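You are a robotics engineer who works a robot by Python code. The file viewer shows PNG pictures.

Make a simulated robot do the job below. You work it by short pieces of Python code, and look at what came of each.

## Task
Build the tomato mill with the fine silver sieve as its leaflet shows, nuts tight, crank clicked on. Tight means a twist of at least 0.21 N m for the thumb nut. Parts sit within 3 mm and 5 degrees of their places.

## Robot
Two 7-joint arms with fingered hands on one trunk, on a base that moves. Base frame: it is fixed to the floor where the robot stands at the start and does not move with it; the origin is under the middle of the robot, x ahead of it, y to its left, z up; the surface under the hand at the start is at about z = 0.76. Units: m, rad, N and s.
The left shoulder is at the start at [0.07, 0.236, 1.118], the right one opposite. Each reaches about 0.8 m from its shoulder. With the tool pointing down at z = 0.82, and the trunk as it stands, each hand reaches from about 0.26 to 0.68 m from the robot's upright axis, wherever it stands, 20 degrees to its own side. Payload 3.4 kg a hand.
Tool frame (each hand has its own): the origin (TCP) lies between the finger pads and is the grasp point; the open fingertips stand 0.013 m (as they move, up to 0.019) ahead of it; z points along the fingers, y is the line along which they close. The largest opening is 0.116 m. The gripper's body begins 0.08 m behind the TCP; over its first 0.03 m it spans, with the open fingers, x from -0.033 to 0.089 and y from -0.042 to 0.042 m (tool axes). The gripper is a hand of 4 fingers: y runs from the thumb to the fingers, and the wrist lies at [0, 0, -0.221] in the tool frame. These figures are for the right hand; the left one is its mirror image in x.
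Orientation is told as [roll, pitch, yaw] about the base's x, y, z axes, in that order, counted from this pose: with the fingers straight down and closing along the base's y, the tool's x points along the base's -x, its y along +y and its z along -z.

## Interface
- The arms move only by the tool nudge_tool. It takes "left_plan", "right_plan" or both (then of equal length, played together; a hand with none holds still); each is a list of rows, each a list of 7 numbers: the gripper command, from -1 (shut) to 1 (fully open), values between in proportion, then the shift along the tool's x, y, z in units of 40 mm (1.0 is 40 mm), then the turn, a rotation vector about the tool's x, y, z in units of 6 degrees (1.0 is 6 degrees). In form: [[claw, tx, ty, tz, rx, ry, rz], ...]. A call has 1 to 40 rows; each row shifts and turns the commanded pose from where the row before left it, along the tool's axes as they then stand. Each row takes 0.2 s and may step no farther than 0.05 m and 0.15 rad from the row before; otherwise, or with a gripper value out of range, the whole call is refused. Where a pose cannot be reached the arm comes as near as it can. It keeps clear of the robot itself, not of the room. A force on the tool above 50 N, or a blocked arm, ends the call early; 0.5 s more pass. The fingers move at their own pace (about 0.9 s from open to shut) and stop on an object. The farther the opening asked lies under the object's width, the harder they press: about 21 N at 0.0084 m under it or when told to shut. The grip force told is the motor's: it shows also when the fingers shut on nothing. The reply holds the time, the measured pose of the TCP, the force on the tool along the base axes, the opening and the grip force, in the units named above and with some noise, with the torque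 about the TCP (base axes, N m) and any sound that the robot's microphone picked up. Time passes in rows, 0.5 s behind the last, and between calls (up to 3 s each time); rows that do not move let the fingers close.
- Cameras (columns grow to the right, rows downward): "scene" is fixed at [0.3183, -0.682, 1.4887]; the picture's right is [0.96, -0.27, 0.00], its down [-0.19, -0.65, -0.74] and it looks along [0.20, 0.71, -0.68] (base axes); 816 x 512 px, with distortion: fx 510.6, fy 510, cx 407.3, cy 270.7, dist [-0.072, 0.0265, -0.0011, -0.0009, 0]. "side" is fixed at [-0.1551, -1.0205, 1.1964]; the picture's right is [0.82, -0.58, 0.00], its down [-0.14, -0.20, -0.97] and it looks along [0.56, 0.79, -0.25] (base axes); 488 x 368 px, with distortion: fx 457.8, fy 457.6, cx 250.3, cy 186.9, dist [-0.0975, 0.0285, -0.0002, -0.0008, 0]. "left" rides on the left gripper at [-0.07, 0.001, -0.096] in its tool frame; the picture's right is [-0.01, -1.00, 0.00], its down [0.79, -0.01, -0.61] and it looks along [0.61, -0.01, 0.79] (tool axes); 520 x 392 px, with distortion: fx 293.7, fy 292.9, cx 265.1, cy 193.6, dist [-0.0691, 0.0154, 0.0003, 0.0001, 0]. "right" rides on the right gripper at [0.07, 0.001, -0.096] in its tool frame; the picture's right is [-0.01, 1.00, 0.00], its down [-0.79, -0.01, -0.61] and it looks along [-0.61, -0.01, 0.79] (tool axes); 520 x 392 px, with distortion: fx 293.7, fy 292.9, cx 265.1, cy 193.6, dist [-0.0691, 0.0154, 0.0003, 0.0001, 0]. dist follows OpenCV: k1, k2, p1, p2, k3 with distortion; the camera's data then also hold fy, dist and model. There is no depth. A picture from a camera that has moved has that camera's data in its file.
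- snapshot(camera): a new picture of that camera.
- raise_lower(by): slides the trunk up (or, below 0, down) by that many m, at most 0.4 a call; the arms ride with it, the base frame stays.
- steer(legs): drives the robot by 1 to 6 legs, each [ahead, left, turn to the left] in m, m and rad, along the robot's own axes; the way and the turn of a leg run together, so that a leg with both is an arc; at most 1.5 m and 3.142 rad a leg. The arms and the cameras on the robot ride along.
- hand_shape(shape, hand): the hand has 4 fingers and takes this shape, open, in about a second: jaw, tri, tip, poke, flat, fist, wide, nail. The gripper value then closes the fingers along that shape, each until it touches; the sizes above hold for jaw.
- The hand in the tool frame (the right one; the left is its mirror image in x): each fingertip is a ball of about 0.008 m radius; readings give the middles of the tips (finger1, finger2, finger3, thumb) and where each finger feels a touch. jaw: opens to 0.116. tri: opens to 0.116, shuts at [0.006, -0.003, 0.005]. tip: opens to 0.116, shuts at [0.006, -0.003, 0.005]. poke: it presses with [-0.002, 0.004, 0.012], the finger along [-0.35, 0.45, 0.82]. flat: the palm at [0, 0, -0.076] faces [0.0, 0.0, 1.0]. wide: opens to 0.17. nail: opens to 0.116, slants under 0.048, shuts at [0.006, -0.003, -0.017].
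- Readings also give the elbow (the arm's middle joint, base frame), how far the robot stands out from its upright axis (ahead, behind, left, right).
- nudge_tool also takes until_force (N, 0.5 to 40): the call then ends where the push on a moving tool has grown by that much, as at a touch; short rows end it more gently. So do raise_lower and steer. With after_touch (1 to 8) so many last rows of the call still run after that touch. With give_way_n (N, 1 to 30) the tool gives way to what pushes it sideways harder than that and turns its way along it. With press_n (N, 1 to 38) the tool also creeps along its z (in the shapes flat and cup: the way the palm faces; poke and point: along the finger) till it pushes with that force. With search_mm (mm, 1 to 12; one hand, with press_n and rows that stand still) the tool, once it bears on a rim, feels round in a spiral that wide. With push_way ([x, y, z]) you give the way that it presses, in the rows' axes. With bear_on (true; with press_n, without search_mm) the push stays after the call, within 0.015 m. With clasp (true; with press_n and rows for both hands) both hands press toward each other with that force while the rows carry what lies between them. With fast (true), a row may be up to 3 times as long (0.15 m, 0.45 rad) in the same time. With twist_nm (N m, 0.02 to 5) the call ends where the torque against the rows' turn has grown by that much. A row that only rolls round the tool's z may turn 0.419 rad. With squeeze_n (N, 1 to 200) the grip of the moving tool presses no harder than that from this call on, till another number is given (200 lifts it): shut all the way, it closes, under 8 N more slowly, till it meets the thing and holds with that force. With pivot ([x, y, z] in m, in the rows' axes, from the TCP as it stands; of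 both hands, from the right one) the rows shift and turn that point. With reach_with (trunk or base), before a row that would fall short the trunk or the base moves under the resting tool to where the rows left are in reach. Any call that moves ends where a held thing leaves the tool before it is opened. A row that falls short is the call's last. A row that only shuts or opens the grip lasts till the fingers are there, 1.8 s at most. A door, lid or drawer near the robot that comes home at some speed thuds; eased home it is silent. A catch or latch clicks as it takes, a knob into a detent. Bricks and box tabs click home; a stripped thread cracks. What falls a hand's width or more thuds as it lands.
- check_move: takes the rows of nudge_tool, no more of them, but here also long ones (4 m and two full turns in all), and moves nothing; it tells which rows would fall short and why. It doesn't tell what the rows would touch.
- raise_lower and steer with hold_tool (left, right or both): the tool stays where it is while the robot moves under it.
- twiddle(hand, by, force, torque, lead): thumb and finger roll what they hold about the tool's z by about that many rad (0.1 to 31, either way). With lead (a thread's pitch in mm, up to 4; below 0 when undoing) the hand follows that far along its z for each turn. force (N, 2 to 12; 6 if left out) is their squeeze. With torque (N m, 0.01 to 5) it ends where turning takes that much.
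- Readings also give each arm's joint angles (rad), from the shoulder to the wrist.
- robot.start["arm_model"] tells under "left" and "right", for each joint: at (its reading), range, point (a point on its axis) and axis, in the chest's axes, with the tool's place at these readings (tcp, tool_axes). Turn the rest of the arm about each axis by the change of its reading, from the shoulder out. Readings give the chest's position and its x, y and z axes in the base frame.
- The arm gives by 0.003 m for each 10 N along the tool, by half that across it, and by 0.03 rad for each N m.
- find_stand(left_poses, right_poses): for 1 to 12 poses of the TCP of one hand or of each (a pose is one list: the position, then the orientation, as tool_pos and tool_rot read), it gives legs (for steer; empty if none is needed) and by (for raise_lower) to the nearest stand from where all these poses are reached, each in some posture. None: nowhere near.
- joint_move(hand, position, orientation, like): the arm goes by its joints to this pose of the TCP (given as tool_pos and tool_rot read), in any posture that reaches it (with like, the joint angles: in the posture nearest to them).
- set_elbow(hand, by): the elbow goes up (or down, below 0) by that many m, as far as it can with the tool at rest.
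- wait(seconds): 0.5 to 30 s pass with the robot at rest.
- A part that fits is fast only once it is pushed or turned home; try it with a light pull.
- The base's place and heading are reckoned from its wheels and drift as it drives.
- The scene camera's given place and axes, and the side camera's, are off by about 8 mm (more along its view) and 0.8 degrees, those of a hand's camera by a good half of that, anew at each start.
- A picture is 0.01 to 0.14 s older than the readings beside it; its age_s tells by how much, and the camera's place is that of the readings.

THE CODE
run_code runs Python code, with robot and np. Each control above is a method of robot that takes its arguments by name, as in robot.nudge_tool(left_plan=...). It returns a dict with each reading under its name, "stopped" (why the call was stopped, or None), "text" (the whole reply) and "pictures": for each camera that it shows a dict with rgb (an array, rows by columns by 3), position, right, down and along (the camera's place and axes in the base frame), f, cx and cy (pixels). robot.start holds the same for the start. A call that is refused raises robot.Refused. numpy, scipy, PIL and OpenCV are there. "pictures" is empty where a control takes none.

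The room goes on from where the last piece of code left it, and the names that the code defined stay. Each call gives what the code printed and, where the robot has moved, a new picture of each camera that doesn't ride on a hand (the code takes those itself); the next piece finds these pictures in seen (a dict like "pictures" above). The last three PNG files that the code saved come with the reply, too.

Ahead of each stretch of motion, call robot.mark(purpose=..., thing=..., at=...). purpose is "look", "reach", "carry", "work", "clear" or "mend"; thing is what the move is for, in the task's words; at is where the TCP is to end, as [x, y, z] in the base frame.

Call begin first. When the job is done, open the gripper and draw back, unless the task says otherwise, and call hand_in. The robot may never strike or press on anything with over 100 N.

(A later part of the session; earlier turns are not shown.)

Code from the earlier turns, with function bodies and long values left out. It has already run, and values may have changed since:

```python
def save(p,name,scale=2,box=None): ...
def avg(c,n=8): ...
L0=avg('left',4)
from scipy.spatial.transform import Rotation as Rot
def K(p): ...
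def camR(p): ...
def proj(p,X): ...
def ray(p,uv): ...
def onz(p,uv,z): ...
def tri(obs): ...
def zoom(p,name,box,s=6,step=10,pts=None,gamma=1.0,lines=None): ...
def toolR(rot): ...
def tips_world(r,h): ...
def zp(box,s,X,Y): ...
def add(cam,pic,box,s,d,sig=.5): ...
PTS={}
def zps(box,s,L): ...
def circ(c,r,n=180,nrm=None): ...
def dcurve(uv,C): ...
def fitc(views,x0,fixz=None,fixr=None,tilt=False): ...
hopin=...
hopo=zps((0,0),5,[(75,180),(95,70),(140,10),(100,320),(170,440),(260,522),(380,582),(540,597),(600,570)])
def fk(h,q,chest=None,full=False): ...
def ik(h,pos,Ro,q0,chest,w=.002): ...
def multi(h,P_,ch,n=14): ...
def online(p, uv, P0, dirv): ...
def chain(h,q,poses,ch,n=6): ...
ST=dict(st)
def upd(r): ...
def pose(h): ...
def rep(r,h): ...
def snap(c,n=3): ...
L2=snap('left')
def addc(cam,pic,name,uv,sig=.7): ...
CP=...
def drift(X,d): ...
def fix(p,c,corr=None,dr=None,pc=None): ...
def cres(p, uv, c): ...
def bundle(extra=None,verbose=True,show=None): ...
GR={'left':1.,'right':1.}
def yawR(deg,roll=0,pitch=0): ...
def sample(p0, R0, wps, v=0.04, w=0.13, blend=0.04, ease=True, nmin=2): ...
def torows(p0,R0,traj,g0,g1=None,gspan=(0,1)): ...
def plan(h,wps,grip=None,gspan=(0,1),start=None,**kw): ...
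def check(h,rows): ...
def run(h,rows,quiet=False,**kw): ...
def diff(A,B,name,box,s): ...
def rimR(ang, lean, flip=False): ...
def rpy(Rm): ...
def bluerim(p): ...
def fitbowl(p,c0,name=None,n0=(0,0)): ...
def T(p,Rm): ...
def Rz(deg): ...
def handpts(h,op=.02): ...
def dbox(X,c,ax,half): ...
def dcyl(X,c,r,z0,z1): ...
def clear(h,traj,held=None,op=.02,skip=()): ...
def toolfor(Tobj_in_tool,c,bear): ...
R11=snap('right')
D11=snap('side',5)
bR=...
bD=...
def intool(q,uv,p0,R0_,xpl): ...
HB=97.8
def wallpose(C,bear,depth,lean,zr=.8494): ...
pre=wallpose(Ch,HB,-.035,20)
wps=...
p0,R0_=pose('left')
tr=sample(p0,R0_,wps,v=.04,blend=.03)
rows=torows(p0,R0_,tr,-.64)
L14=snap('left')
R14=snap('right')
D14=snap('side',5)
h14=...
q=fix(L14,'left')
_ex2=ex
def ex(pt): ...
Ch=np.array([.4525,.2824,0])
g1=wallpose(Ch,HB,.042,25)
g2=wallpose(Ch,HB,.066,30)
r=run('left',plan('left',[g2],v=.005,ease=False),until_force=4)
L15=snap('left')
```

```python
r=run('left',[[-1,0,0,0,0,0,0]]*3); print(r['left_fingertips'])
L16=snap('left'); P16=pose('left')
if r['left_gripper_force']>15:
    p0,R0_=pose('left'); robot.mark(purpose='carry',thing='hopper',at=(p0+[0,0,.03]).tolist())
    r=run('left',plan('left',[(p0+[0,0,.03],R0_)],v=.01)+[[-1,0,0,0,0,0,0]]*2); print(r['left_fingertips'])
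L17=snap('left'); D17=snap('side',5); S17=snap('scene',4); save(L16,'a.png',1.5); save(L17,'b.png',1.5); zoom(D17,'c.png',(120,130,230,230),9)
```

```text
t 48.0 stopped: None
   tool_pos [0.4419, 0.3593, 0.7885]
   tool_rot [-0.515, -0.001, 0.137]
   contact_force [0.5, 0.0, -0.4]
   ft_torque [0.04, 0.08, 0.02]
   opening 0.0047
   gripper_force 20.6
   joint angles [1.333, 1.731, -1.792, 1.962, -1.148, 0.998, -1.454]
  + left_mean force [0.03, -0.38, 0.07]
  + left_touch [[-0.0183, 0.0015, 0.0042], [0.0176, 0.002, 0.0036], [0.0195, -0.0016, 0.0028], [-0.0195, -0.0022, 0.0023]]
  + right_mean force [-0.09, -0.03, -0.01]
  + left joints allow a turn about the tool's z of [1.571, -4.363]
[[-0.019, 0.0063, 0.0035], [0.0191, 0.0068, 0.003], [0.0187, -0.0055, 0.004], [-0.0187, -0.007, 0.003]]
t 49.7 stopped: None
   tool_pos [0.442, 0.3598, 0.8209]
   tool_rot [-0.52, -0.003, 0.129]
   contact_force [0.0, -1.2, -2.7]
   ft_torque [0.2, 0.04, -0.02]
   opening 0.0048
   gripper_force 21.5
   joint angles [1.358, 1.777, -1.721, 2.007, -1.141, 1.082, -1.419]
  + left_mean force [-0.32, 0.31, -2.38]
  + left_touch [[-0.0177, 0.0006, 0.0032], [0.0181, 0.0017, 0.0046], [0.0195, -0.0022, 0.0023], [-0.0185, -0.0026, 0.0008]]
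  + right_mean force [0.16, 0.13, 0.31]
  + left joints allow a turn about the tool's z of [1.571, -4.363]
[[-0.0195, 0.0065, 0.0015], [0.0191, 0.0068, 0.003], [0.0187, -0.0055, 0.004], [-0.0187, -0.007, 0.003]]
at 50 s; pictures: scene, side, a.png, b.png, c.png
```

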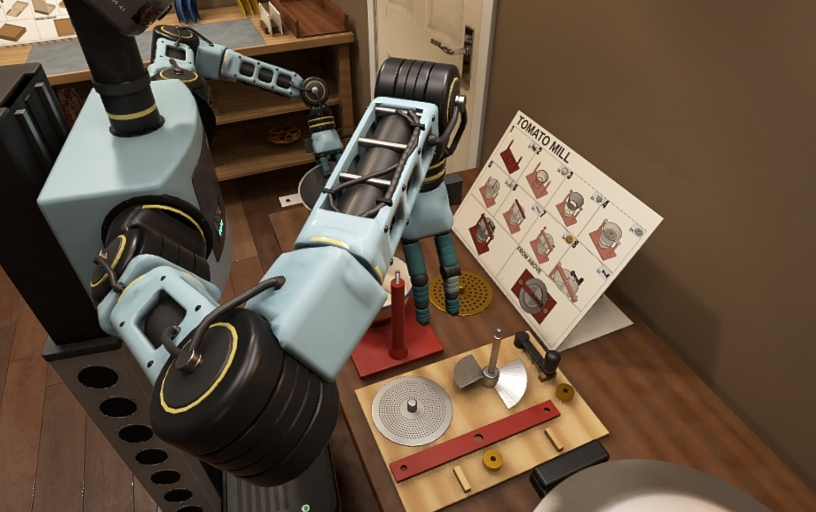

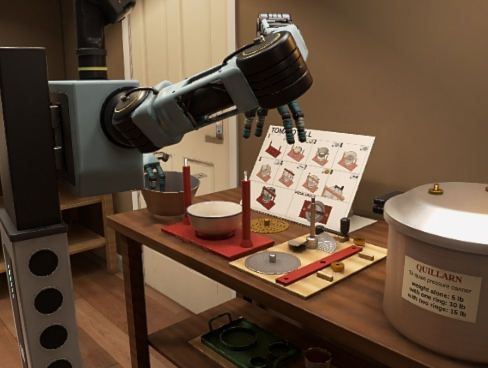

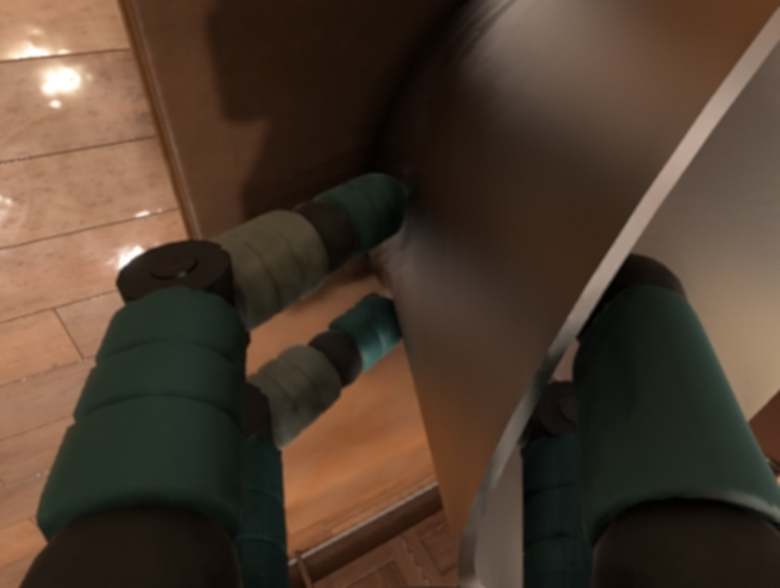

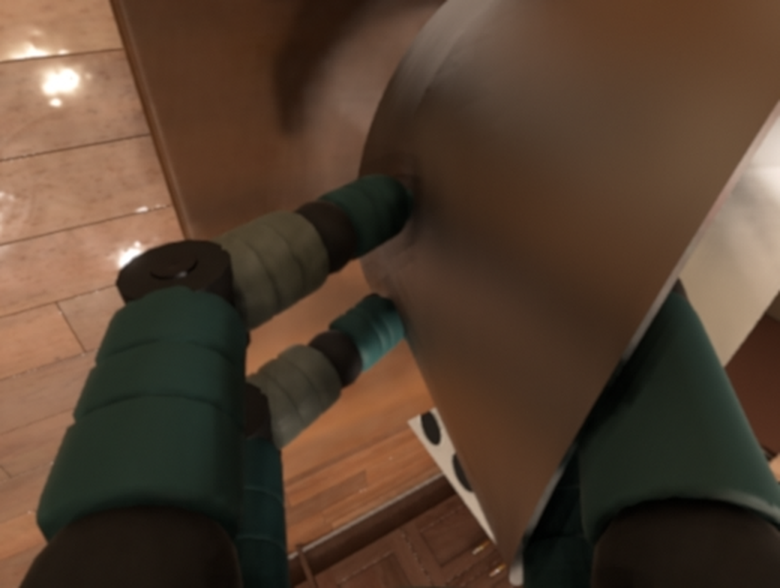

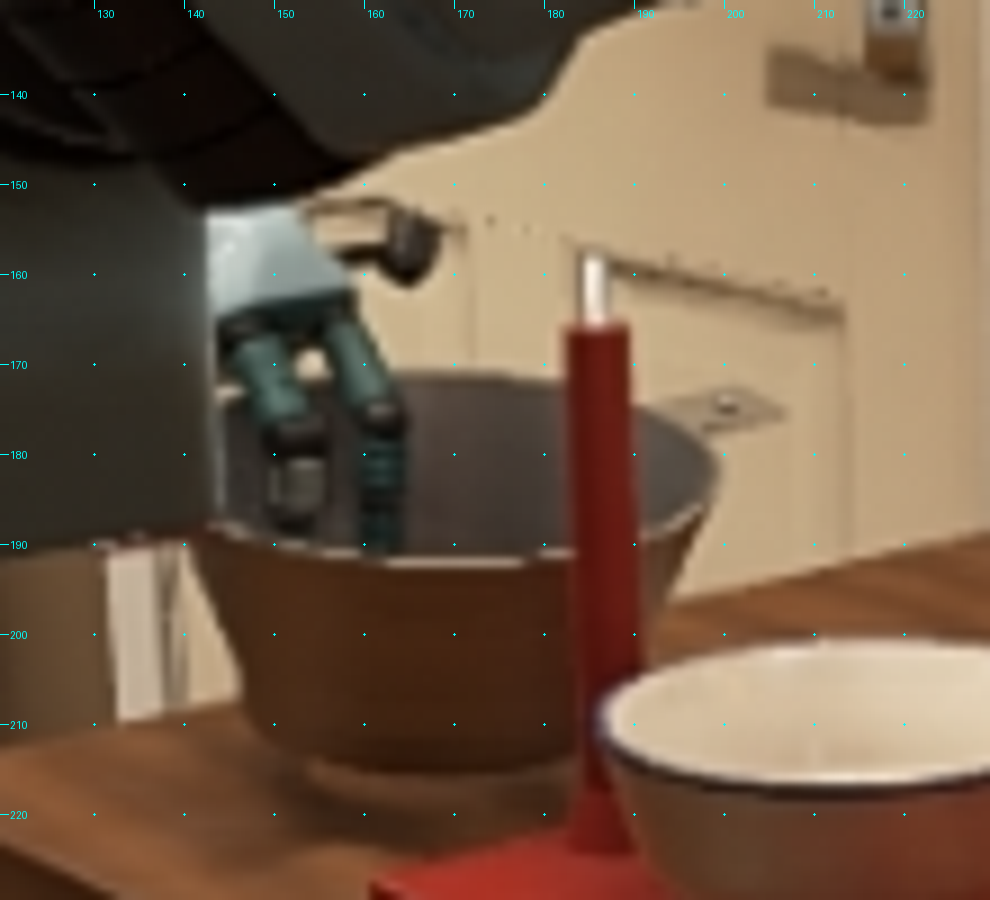

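```python
L17b=snap('left'); zoom(L17b,'b.png',(260,0,520,392),2.6,20,gamma=.7); zoom(S17,'a.png',(270,150,350,230),12,10,gamma=.7)
hD=zps((120,130),9,[(200,520),(260,541),(350,556),(450,563),(540,558),(650,533),(700,505),(718,468),(690,425),(650,400),(560,382),(450,372),(300,374)])
x,e=fitc([(fix(D17,'side'),hD)],[.452,.278,.872,.0979],fixr=.0979,tilt=True); print(x,e)
```

```text
[0.4319 0.2406 0.8794 0.0979 0.1365 0.0036] 0.22
at 50 s; pictures: b.png, a.png
```

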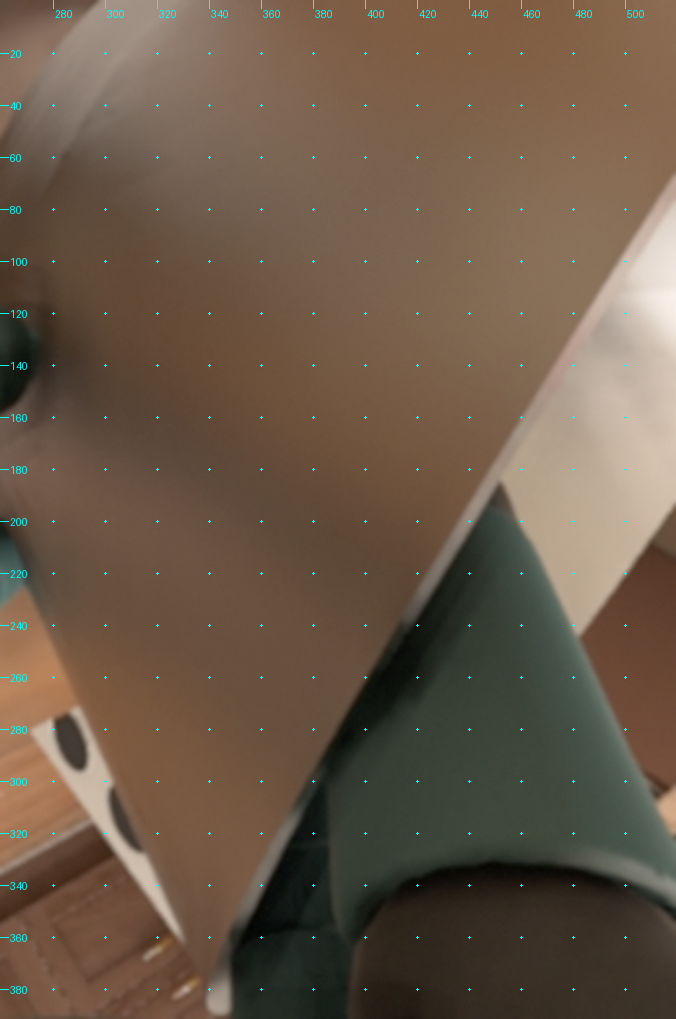

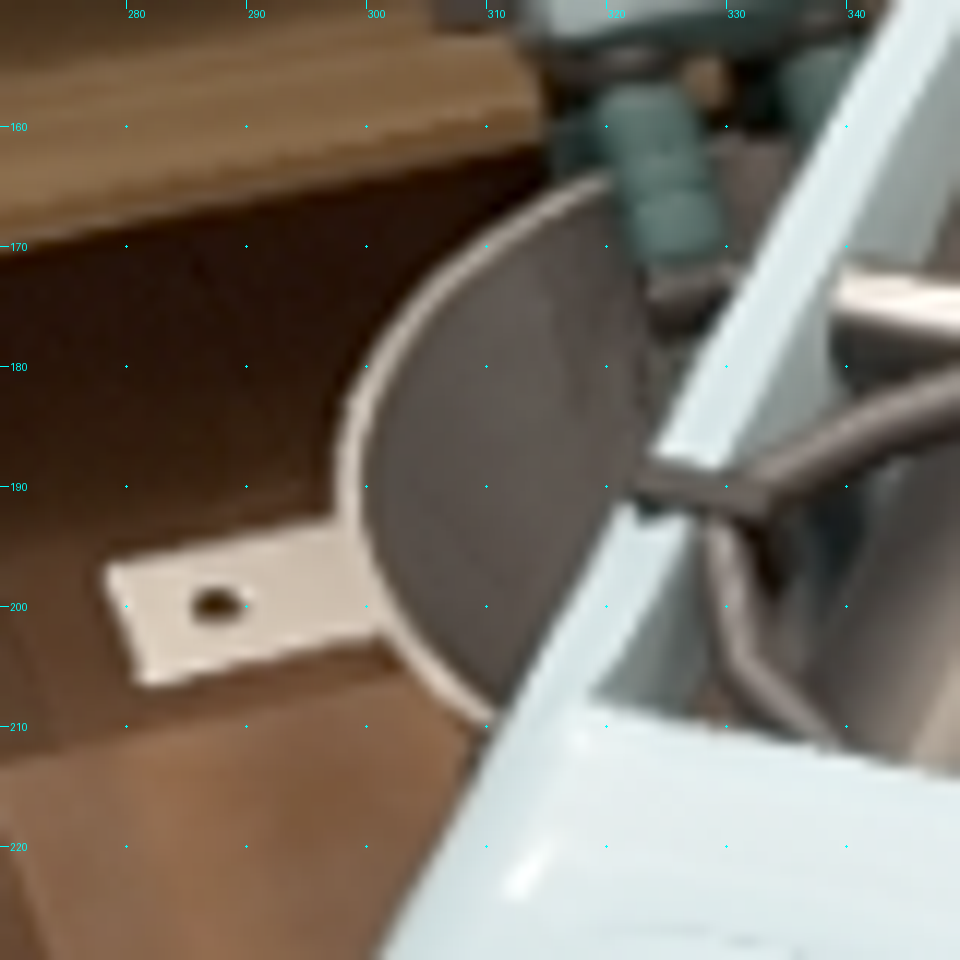

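```python
hL=zps((260,0),2.6,[(672,190),(620,270),(560,370),(495,475),(415,603),(285,830),(245,905),(220,985)])
hS=zps((270,150),12,[(600,184),(510,225),(430,285),(375,365),(349,460),(355,545),(390,620),(440,680),(490,718)])
x,e=fitc([(fix(D17,'side'),hD),(fix(L17b,'left'),hL),(fix(S17,'scene'),hS)],[.452,.275,.872,.0979],fixr=.0979,tilt=True); print(x,e)
p0,R0_=pose('left')
Th=T(x[:3],Rot.from_rotvec([x[4],x[5],0]).as_matrix()@Rz(HB)); TH=np.linalg.inv(T(p0,R0_))@Th
print('hole pred',proj(fix(S17,'scene'),Th[:3,3]+.125*Th[:3,1]),zp((270,150),12,215,605))
hp=np.r_[circ([0,0,0],.1,36),circ([0,0,-.045],.085,24),circ([0,0,-.092],.071,24),[[a,b,-.002] for a in (-.016,.016) for b in (-.143,-.12,.12,.143)]]
hpT=np.c_[hp@TH[:3,:3].T+TH[:3,3],np.zeros(len(hp))]
mid=(PTS['sL']+PTS['sR'])[:2]/2; dv=PTS['sL']-PTS['sR']; SA=np.degrees(np.arctan2(dv[1],dv[0])); print(mid,SA)
B1=SA-90
wps=[toolfor(TH,[.455,.285,.98],HB),toolfor(TH,[.47,.25,1.075],85),toolfor(TH,[.48,.10,1.085],45),toolfor(TH,[mid[0]+.003,mid[1]+.005,1.07],B1+3),toolfor(TH,[*mid,.985],B1)]
tr=sample(p0,R0_,wps,v=.03,w=.11,blend=.03); print(len(tr),wps[-1][0],rpy(wps[-1][1])); clear('left',tr,hpT,skip=('hopper',))
rowsL=torows(p0,R0_,tr,-1); check('left',rowsL)
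chain('left',np.array(ST['left_joint angles']),[list(a)+list(rpy(b)) for a,b in wps],np.array(ST['chest position']))
```

```text
[ 0.4515  0.2765  0.8693  0.0979  0.1414 -0.0002] 0.31
hole pred [[287.7251 200.6333]] (287.4166666666667, 199.91666666666666)
[ 0.4525 -0.0019] 97.74409240074132
24 [0.5281 0.0075 0.9253] [-0.6602  0.0154 -1.4436]
clear {'postL': (0.016, 23), 'postR': (0.016, 23), 'leaflet': (0.138, 0), 'cooker': (0.314, 23), 'rotor': (0.153, 23)}
check: every row is in reach
left fingertips at the last pose, as now bent (base frame): [[0.536, -0.01, 0.92], [0.531, 0.028, 0.92], [0.521, 0.026, 0.927], [0.525, -0.01, 0.928]]
[ 0.45  0.36  0.92 -0.66  0.02  0.13] [ 1.48  1.83 -1.57  1.97 -0.93  1.35 -1.4 ] err 0.0 [0.13 0.51 1.12]
[ 0.48  0.33  1.02 -0.66  0.02 -0.1 ] [ 1.61  1.56 -1.39  1.82 -0.86  1.65 -1.3 ] err 0.0 [0.2  0.51 1.12]
[ 0.53  0.15  1.03 -0.66  0.02 -0.79] [ 1.64  0.77 -1.41  1.44 -0.87  1.82 -1.53] err 0.0 [0.38 0.41 1.14]
[ 0.53  0.02  1.01 -0.66  0.02 -1.39] [ 1.7   0.12 -1.57  0.96 -0.88  1.99 -1.96] err 0.0 [0.44 0.24 1.15]
[ 0.53  0.01  0.93 -0.66  0.02 -1.44] [ 1.57  0.09 -1.64  0.95 -0.97  1.88 -2.08] err 0.0 [0.44 0.23 1.12]
at 50 s; pictures: scene, side
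```

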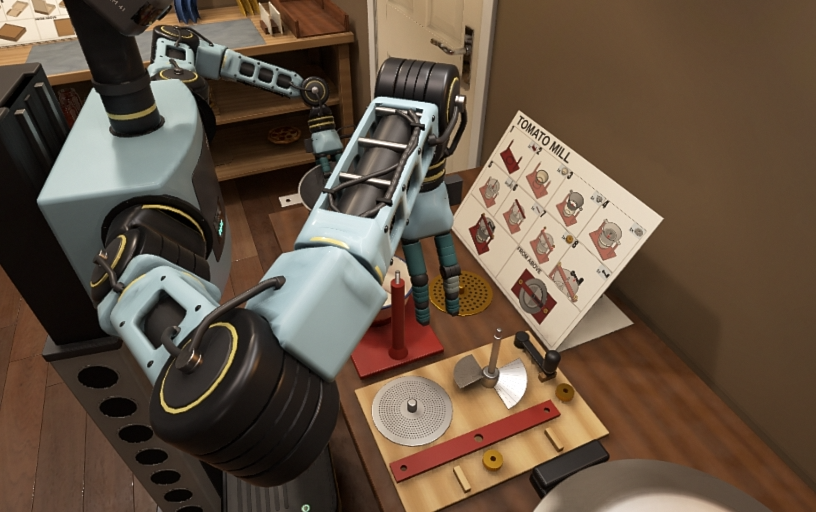

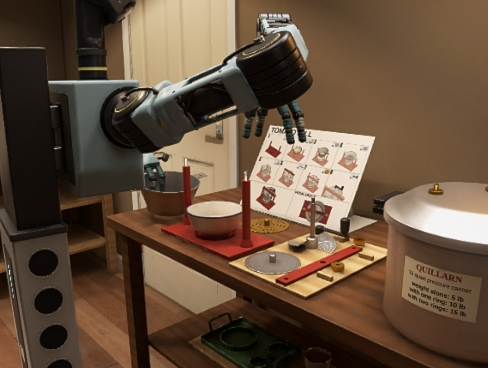

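```python
def run2(lrows,rrows,**kw):
    n=max(len(lrows),len(rrows)); pad=lambda rows,h:rows+[[rows[-1][0] if rows else GR[h],0,0,0,0,0,0]]*(n-len(rows))
    lrows=pad(lrows,'left'); rrows=pad(rrows,'right')
    r=upd(robot.nudge_tool(left_plan=lrows,right_plan=rrows,**kw)); GR['left']=lrows[-1][0]; GR['right']=rrows[-1][0]; rep(r,'left'); rep(r,'right'); return r
rowsR=plan('right',[([.485,-.24,1.08],yawR(SA))],w=.145); check('right',rowsR)
rowsL=plan('left',wps[:2],v=.02,w=.08); print(len(rowsL),len(rowsR))
robot.mark(purpose='carry',thing='hopper',at=wps[1][0].tolist())
r=run2(rowsL,rowsR)
R18=snap('right',4); L18=snap('left'); save(R18,'a.png',2.5); save(L18,'b.png',1.5)
```

```text
check: every row is in reach
right fingertips at the last pose, as now bent (base frame): [[0.422, -0.269, 1.075], [0.417, -0.231, 1.075], [0.548, -0.213, 1.075], [0.553, -0.251, 1.075]]
13 13
t 53.7 stopped: None
   tool_pos [0.4792, 0.3269, 1.0162]
   tool_rot [-0.667, 0.014, -0.085]
   contact_force [0.8, 0.2, -2.7]
   ft_torque [0.25, -0.01, 0.01]
   opening 0.0047
   gripper_force 20.8
   joint angles [1.588, 1.578, -1.361, 1.827, -0.853, 1.648, -1.295]
  + left_touch [[-0.0179, 0.0023, 0.0036], [0.0184, 0.0016, 0.0038], [0.0187, -0.002, 0.0025], [-0.0187, -0.0028, 0.0004]]
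  + left joints allow a turn about the tool's z of [1.571, -4.189]
  + right joints allow a turn about the tool's z of [5.585, -0.698]
t 53.7 stopped: None
   tool_pos [0.4851, -0.2397, 1.08]
   tool_rot [0.004, 0.005, 1.704]
   contact_force [-0.3, 0.1, 0.0]
   ft_torque [0.02, -0.01, -0.01]
   opening 0.1157
   gripper_force 0.1
   joint angles [2.14, 1.073, -1.611, 1.988, 2.014, -1.878, -2.3]
  + left_touch [[-0.0179, 0.0023, 0.0036], [0.0184, 0.0016, 0.0038], [0.0187, -0.002, 0.0025], [-0.0187, -0.0028, 0.0004]]
  + left joints allow a turn about the tool's z of [1.571, -4.189]
  + right joints allow a turn about the tool's z of [5.585, -0.698]
at 54 s; pictures: scene, side, a.png, b.png
```

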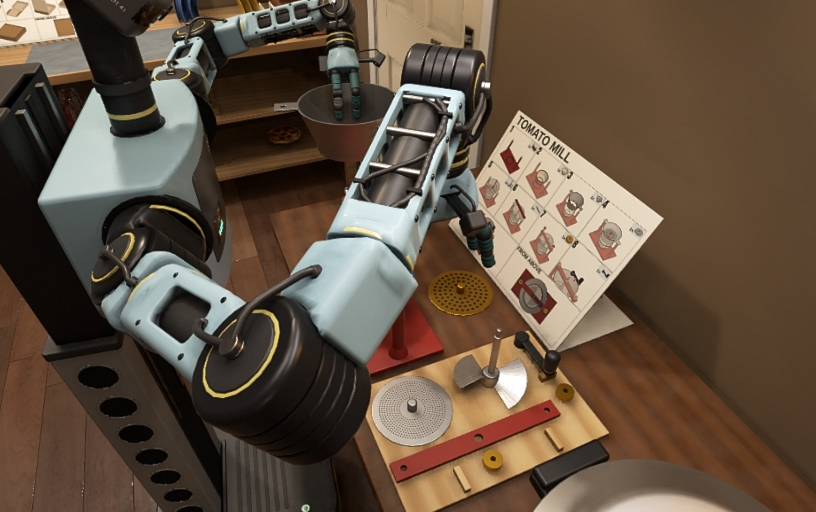

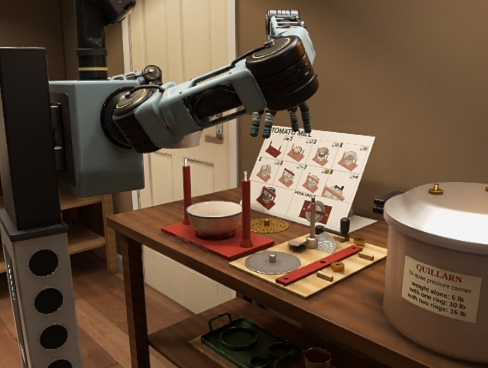

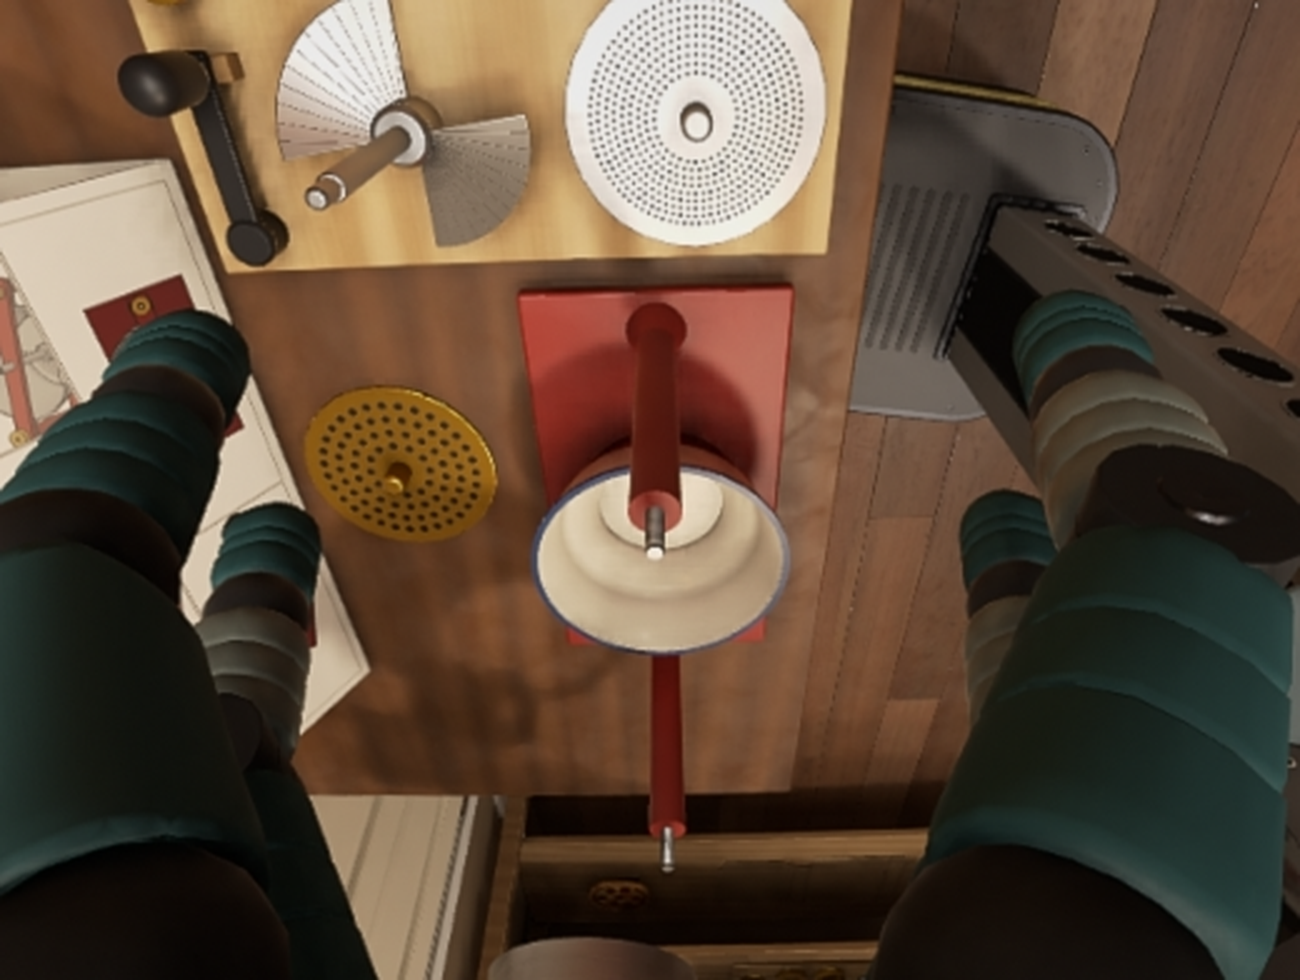

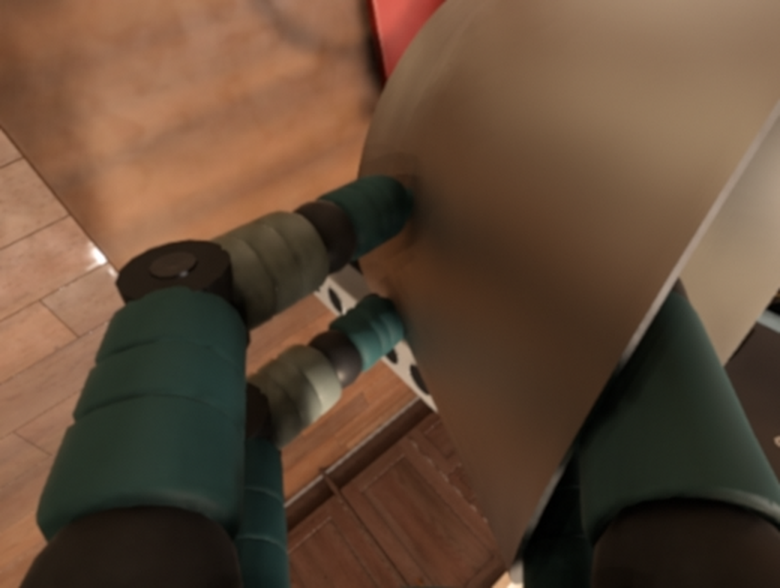

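```python
zoom(R18,'a.png',(35,0,345,135),4.5,10,gamma=.8)
zoom(R18,'b.png',(200,180,330,360),6.5,10,gamma=.8)
zoom(R18,'c.png',(40,10,190,115),9,10,gamma=.55)
```

```text
at 54 s; pictures: a.png, b.png, c.png
```

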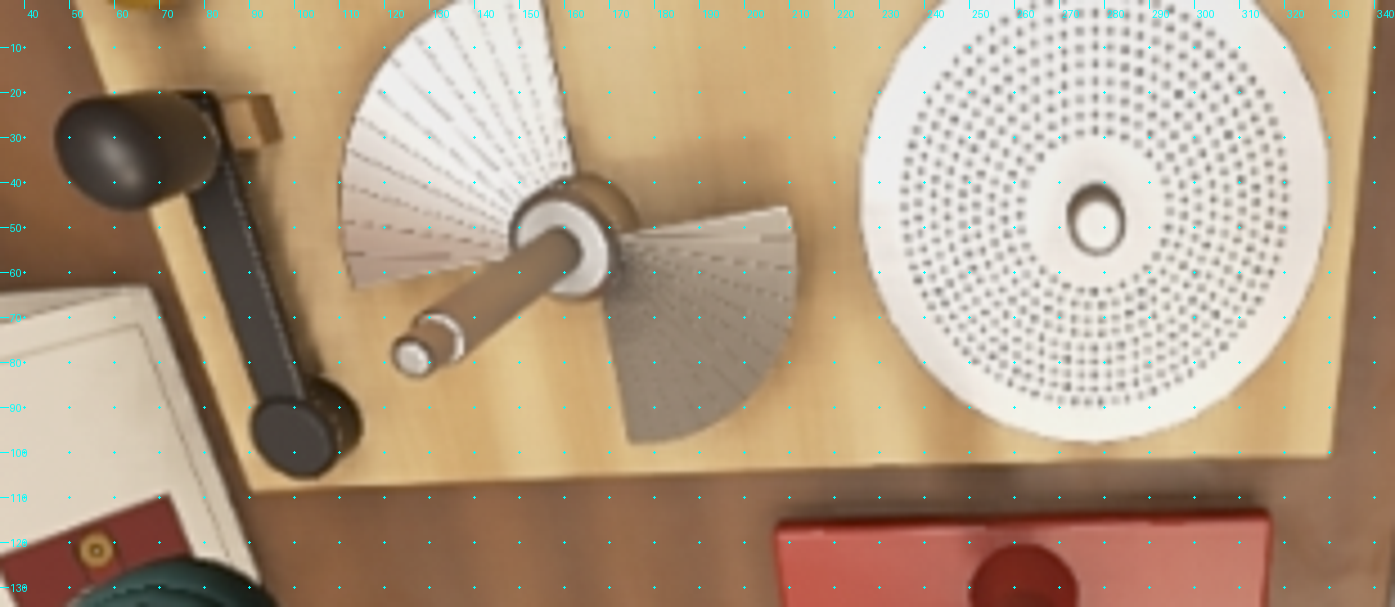

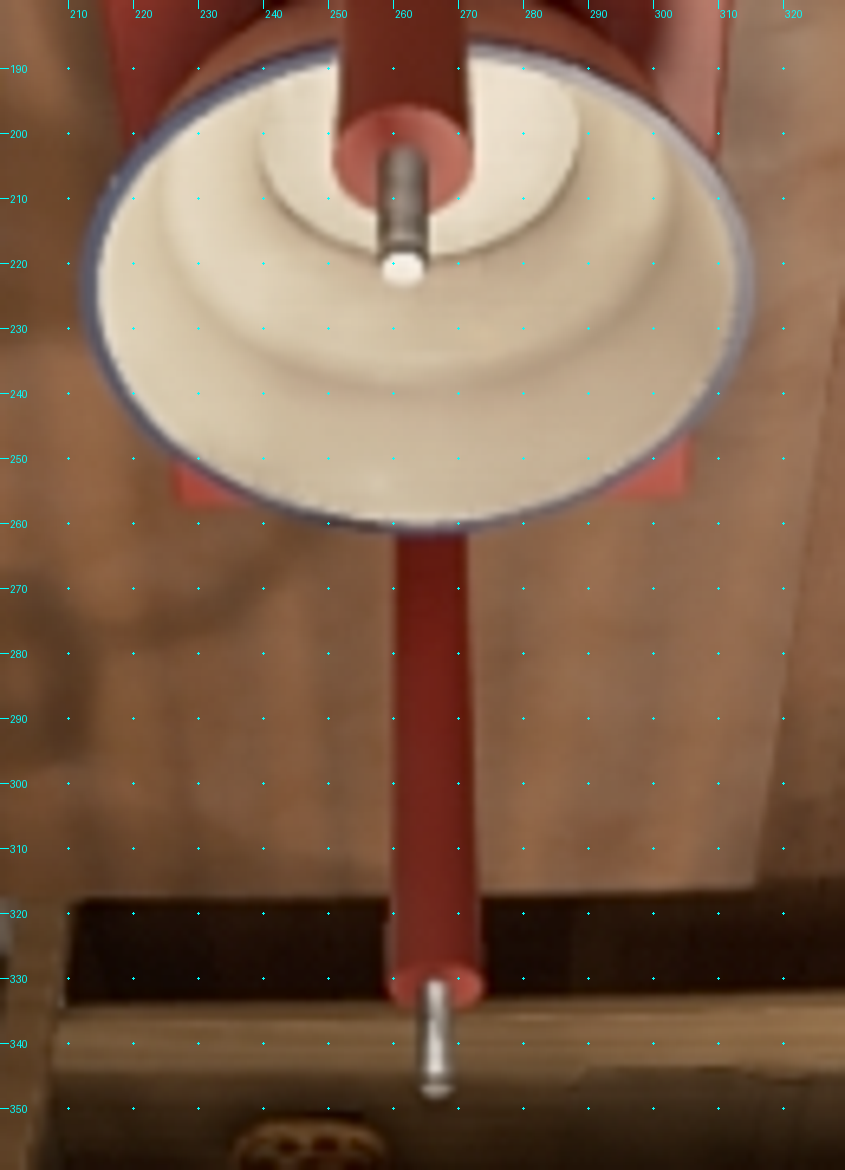

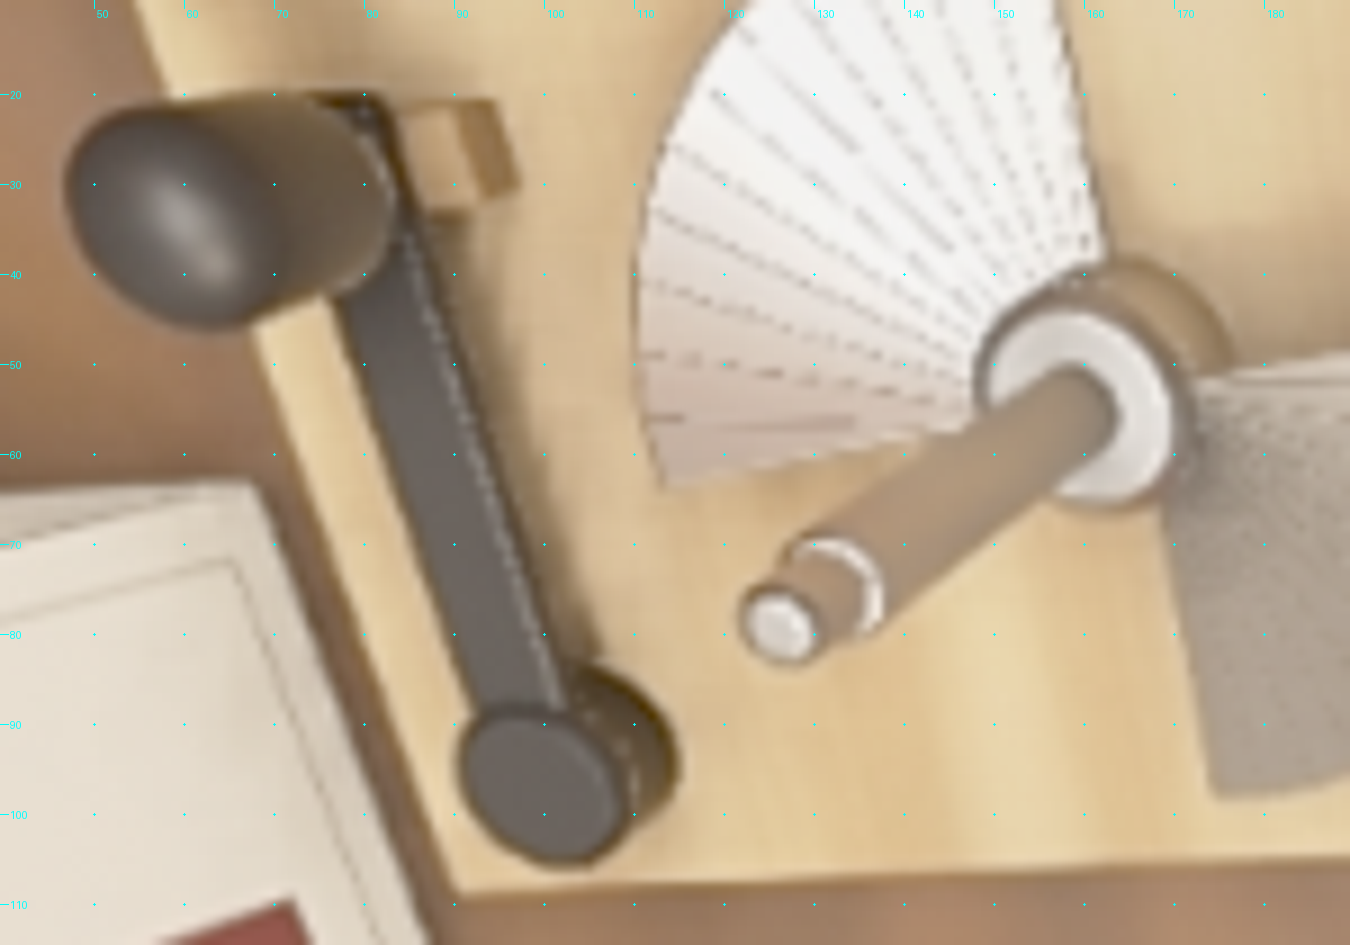

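```python
add('right',R18,(35,0),4.5,dict(bFL=(252,491),bNL=(1330,457),sp=(1098,227),rt=(413,356),ch=(293,436),pFR=(777,533),pNR=(1268,523)),.4)
add('right',R18,(200,180),6.5,dict(tR=(403,160),sR=(403,269),tL=(436,985),sL=(436,1089),pFL=(177,503),pNL=(688,496)),.4)
addc('right',R18,'sieve',zps((35,0),4.5,[(921,0),(875,90),(860,195),(885,305),(970,402),(1095,442),(1215,405),(1300,310),(1329,180),(1312,85),(1262,0)]))
bundle(ex,show=['sL','sR','tL','tR','sp','rt','ch','hM','hN','hF','n1','n2','bNL','pNR'])
b18=zps((200,180),6.5,[(320,54),(230,88),(150,148),(100,215),(88,290),(108,370),(170,450),(280,508),(420,529),(560,505),(660,450),(725,365),(747,275),(725,195),(660,118),(570,68),(490,51)])
print('bowl',fitc([(fix(R18,'right'),b18)],[.452,0,.845,.0769],fixr=.0769,tilt=True),fitc([(fix(R18,'right'),b18),(fix(D11,'side'),bD),(fix(R11,'right'),bR)],[.452,0,.845,.0769],tilt=True))
```

```text
scene [-0.0078  0.0004  0.0115  0.0086 -0.0021  0.0023]
side [-0.0065 -0.0037 -0.0058  0.001  -0.0018 -0.0037]
left [-0.0021 -0.0049 -0.0063 -0.0015  0.0003  0.0063]
right [-0.0048  0.0046 -0.0104  0.005  -0.0011  0.0051]
drift [ 0.0015 -0.0004 -0.001 ]
bNL [ 0.3802 -0.181   0.7678]
ch [ 0.6911 -0.1616  0.7891]
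hF [ 0.6698 -0.3064  0.7772]
hM [ 0.5456 -0.3233  0.7772]
hN [ 0.4219 -0.34    0.7773]
n1 [ 0.5517 -0.3644  0.7844]
n2 [ 0.7133 -0.2849  0.7845]
pNR [ 0.3953 -0.1595  0.7718]
rt [ 0.6041 -0.2234  0.9005]
sL [0.4358 0.1223 0.9676]
sR [ 0.4699 -0.1255  0.9676]
sp [ 0.4627 -0.2426  0.7899]
tL [0.4359 0.1223 0.9431]
tR [ 0.47   -0.1255  0.9433]
bowl [0.6939 0.3179 0.8278 0.0768]
hoprim [0.4527 0.2826 0.8492 0.0979]
ledge [0.4525 0.2827 0.7625 0.0679]
ledgein [0.4527 0.2828 0.7622 0.0572]
ringtop [ 0.4531 -0.0018  0.7787  0.0489]
sieve [ 0.4628 -0.2427  0.7705  0.0657]
big [('right', 'ringtop', [1.2]), ('scene', 'tip6', [0.4, -0.9]), ('right', 'ch', [-0.1, 1.2]), ('left', 'sp', [1.3, -0.4]), ('right', 'sieve', [1.2]), ('left', 'ledge', [1.2])]
bowl (array([ 0.4537, -0.0024,  0.8451,  0.0769,  0.0058, -0.0105]), np.float64(0.2)) (array([ 0.4542, -0.0012,  0.845 ,  0.0767,  0.0003, -0.0031]), np.float64(0.49))
at 54 s; pictures: none, as the robot has not moved
```

```python
mid=(PTS['sL']+PTS['sR'])[:2]/2; dv=PTS['sL']-PTS['sR']; SA=np.degrees(np.arctan2(dv[1],dv[0])); B1=SA-90; print(mid,SA)
wps=[toolfor(TH,[.48,.12,1.085],48),toolfor(TH,[mid[0]+.003,mid[1]+.008,1.07],B1+3),toolfor(TH,[*mid,.983],B1)]
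p0,R0_=pose('left'); tr=sample(p0,R0_,wps,v=.028,w=.11,blend=.03); clear('left',tr,hpT,skip=('hopper',))
robot.mark(purpose='carry',thing='hopper',at=wps[-1][0].tolist())
r=run('left',torows(p0,R0_,tr,-1)); print(wps[-1][0],rpy(wps[-1][1]),r['left_elbow'])
R19=snap('right',4); D19=snap('side',6); L19=snap('left'); zoom(R19,'a.png',(160,170,370,392),5,10,gamma=.7); zoom(D19,'b.png',(160,130,290,230),10,10,gamma=.7); save(L19,'c.png',1.5)
```

```text
[ 0.4529 -0.0016] 97.83187316547597
clear {'postL': (0.014, 17), 'postR': (0.014, 17), 'leaflet': (0.143, 17), 'cooker': (0.314, 17), 'rotor': (0.152, 17)}
t 58.6 stopped: None
   tool_pos [0.5271, 0.0083, 0.9212]
   tool_rot [-0.66, 0.021, -1.443]
   contact_force [0.2, 0.2, -4.3]
   ft_torque [0.02, -0.21, 0.0]
   opening 0.0038
   gripper_force 20.5
   joint angles [1.6, 0.12, -1.691, 1.014, -0.925, 1.84, -2.065]
  + left_touch [[-0.0184, 0.0012, 0.0035], [0.0166, 0.0024, 0.0039], [0.0186, -0.0016, 0.0017], [-0.0191, -0.0019, 0.0019]]
  + left joints allow a turn about the tool's z of [0.873, -5.411]
[0.5285 0.0079 0.9233] [-0.6602  0.0154 -1.4421] [0.445, 0.2415, 1.1203]
at 59 s; pictures: scene, side, a.png, b.png, c.png
```

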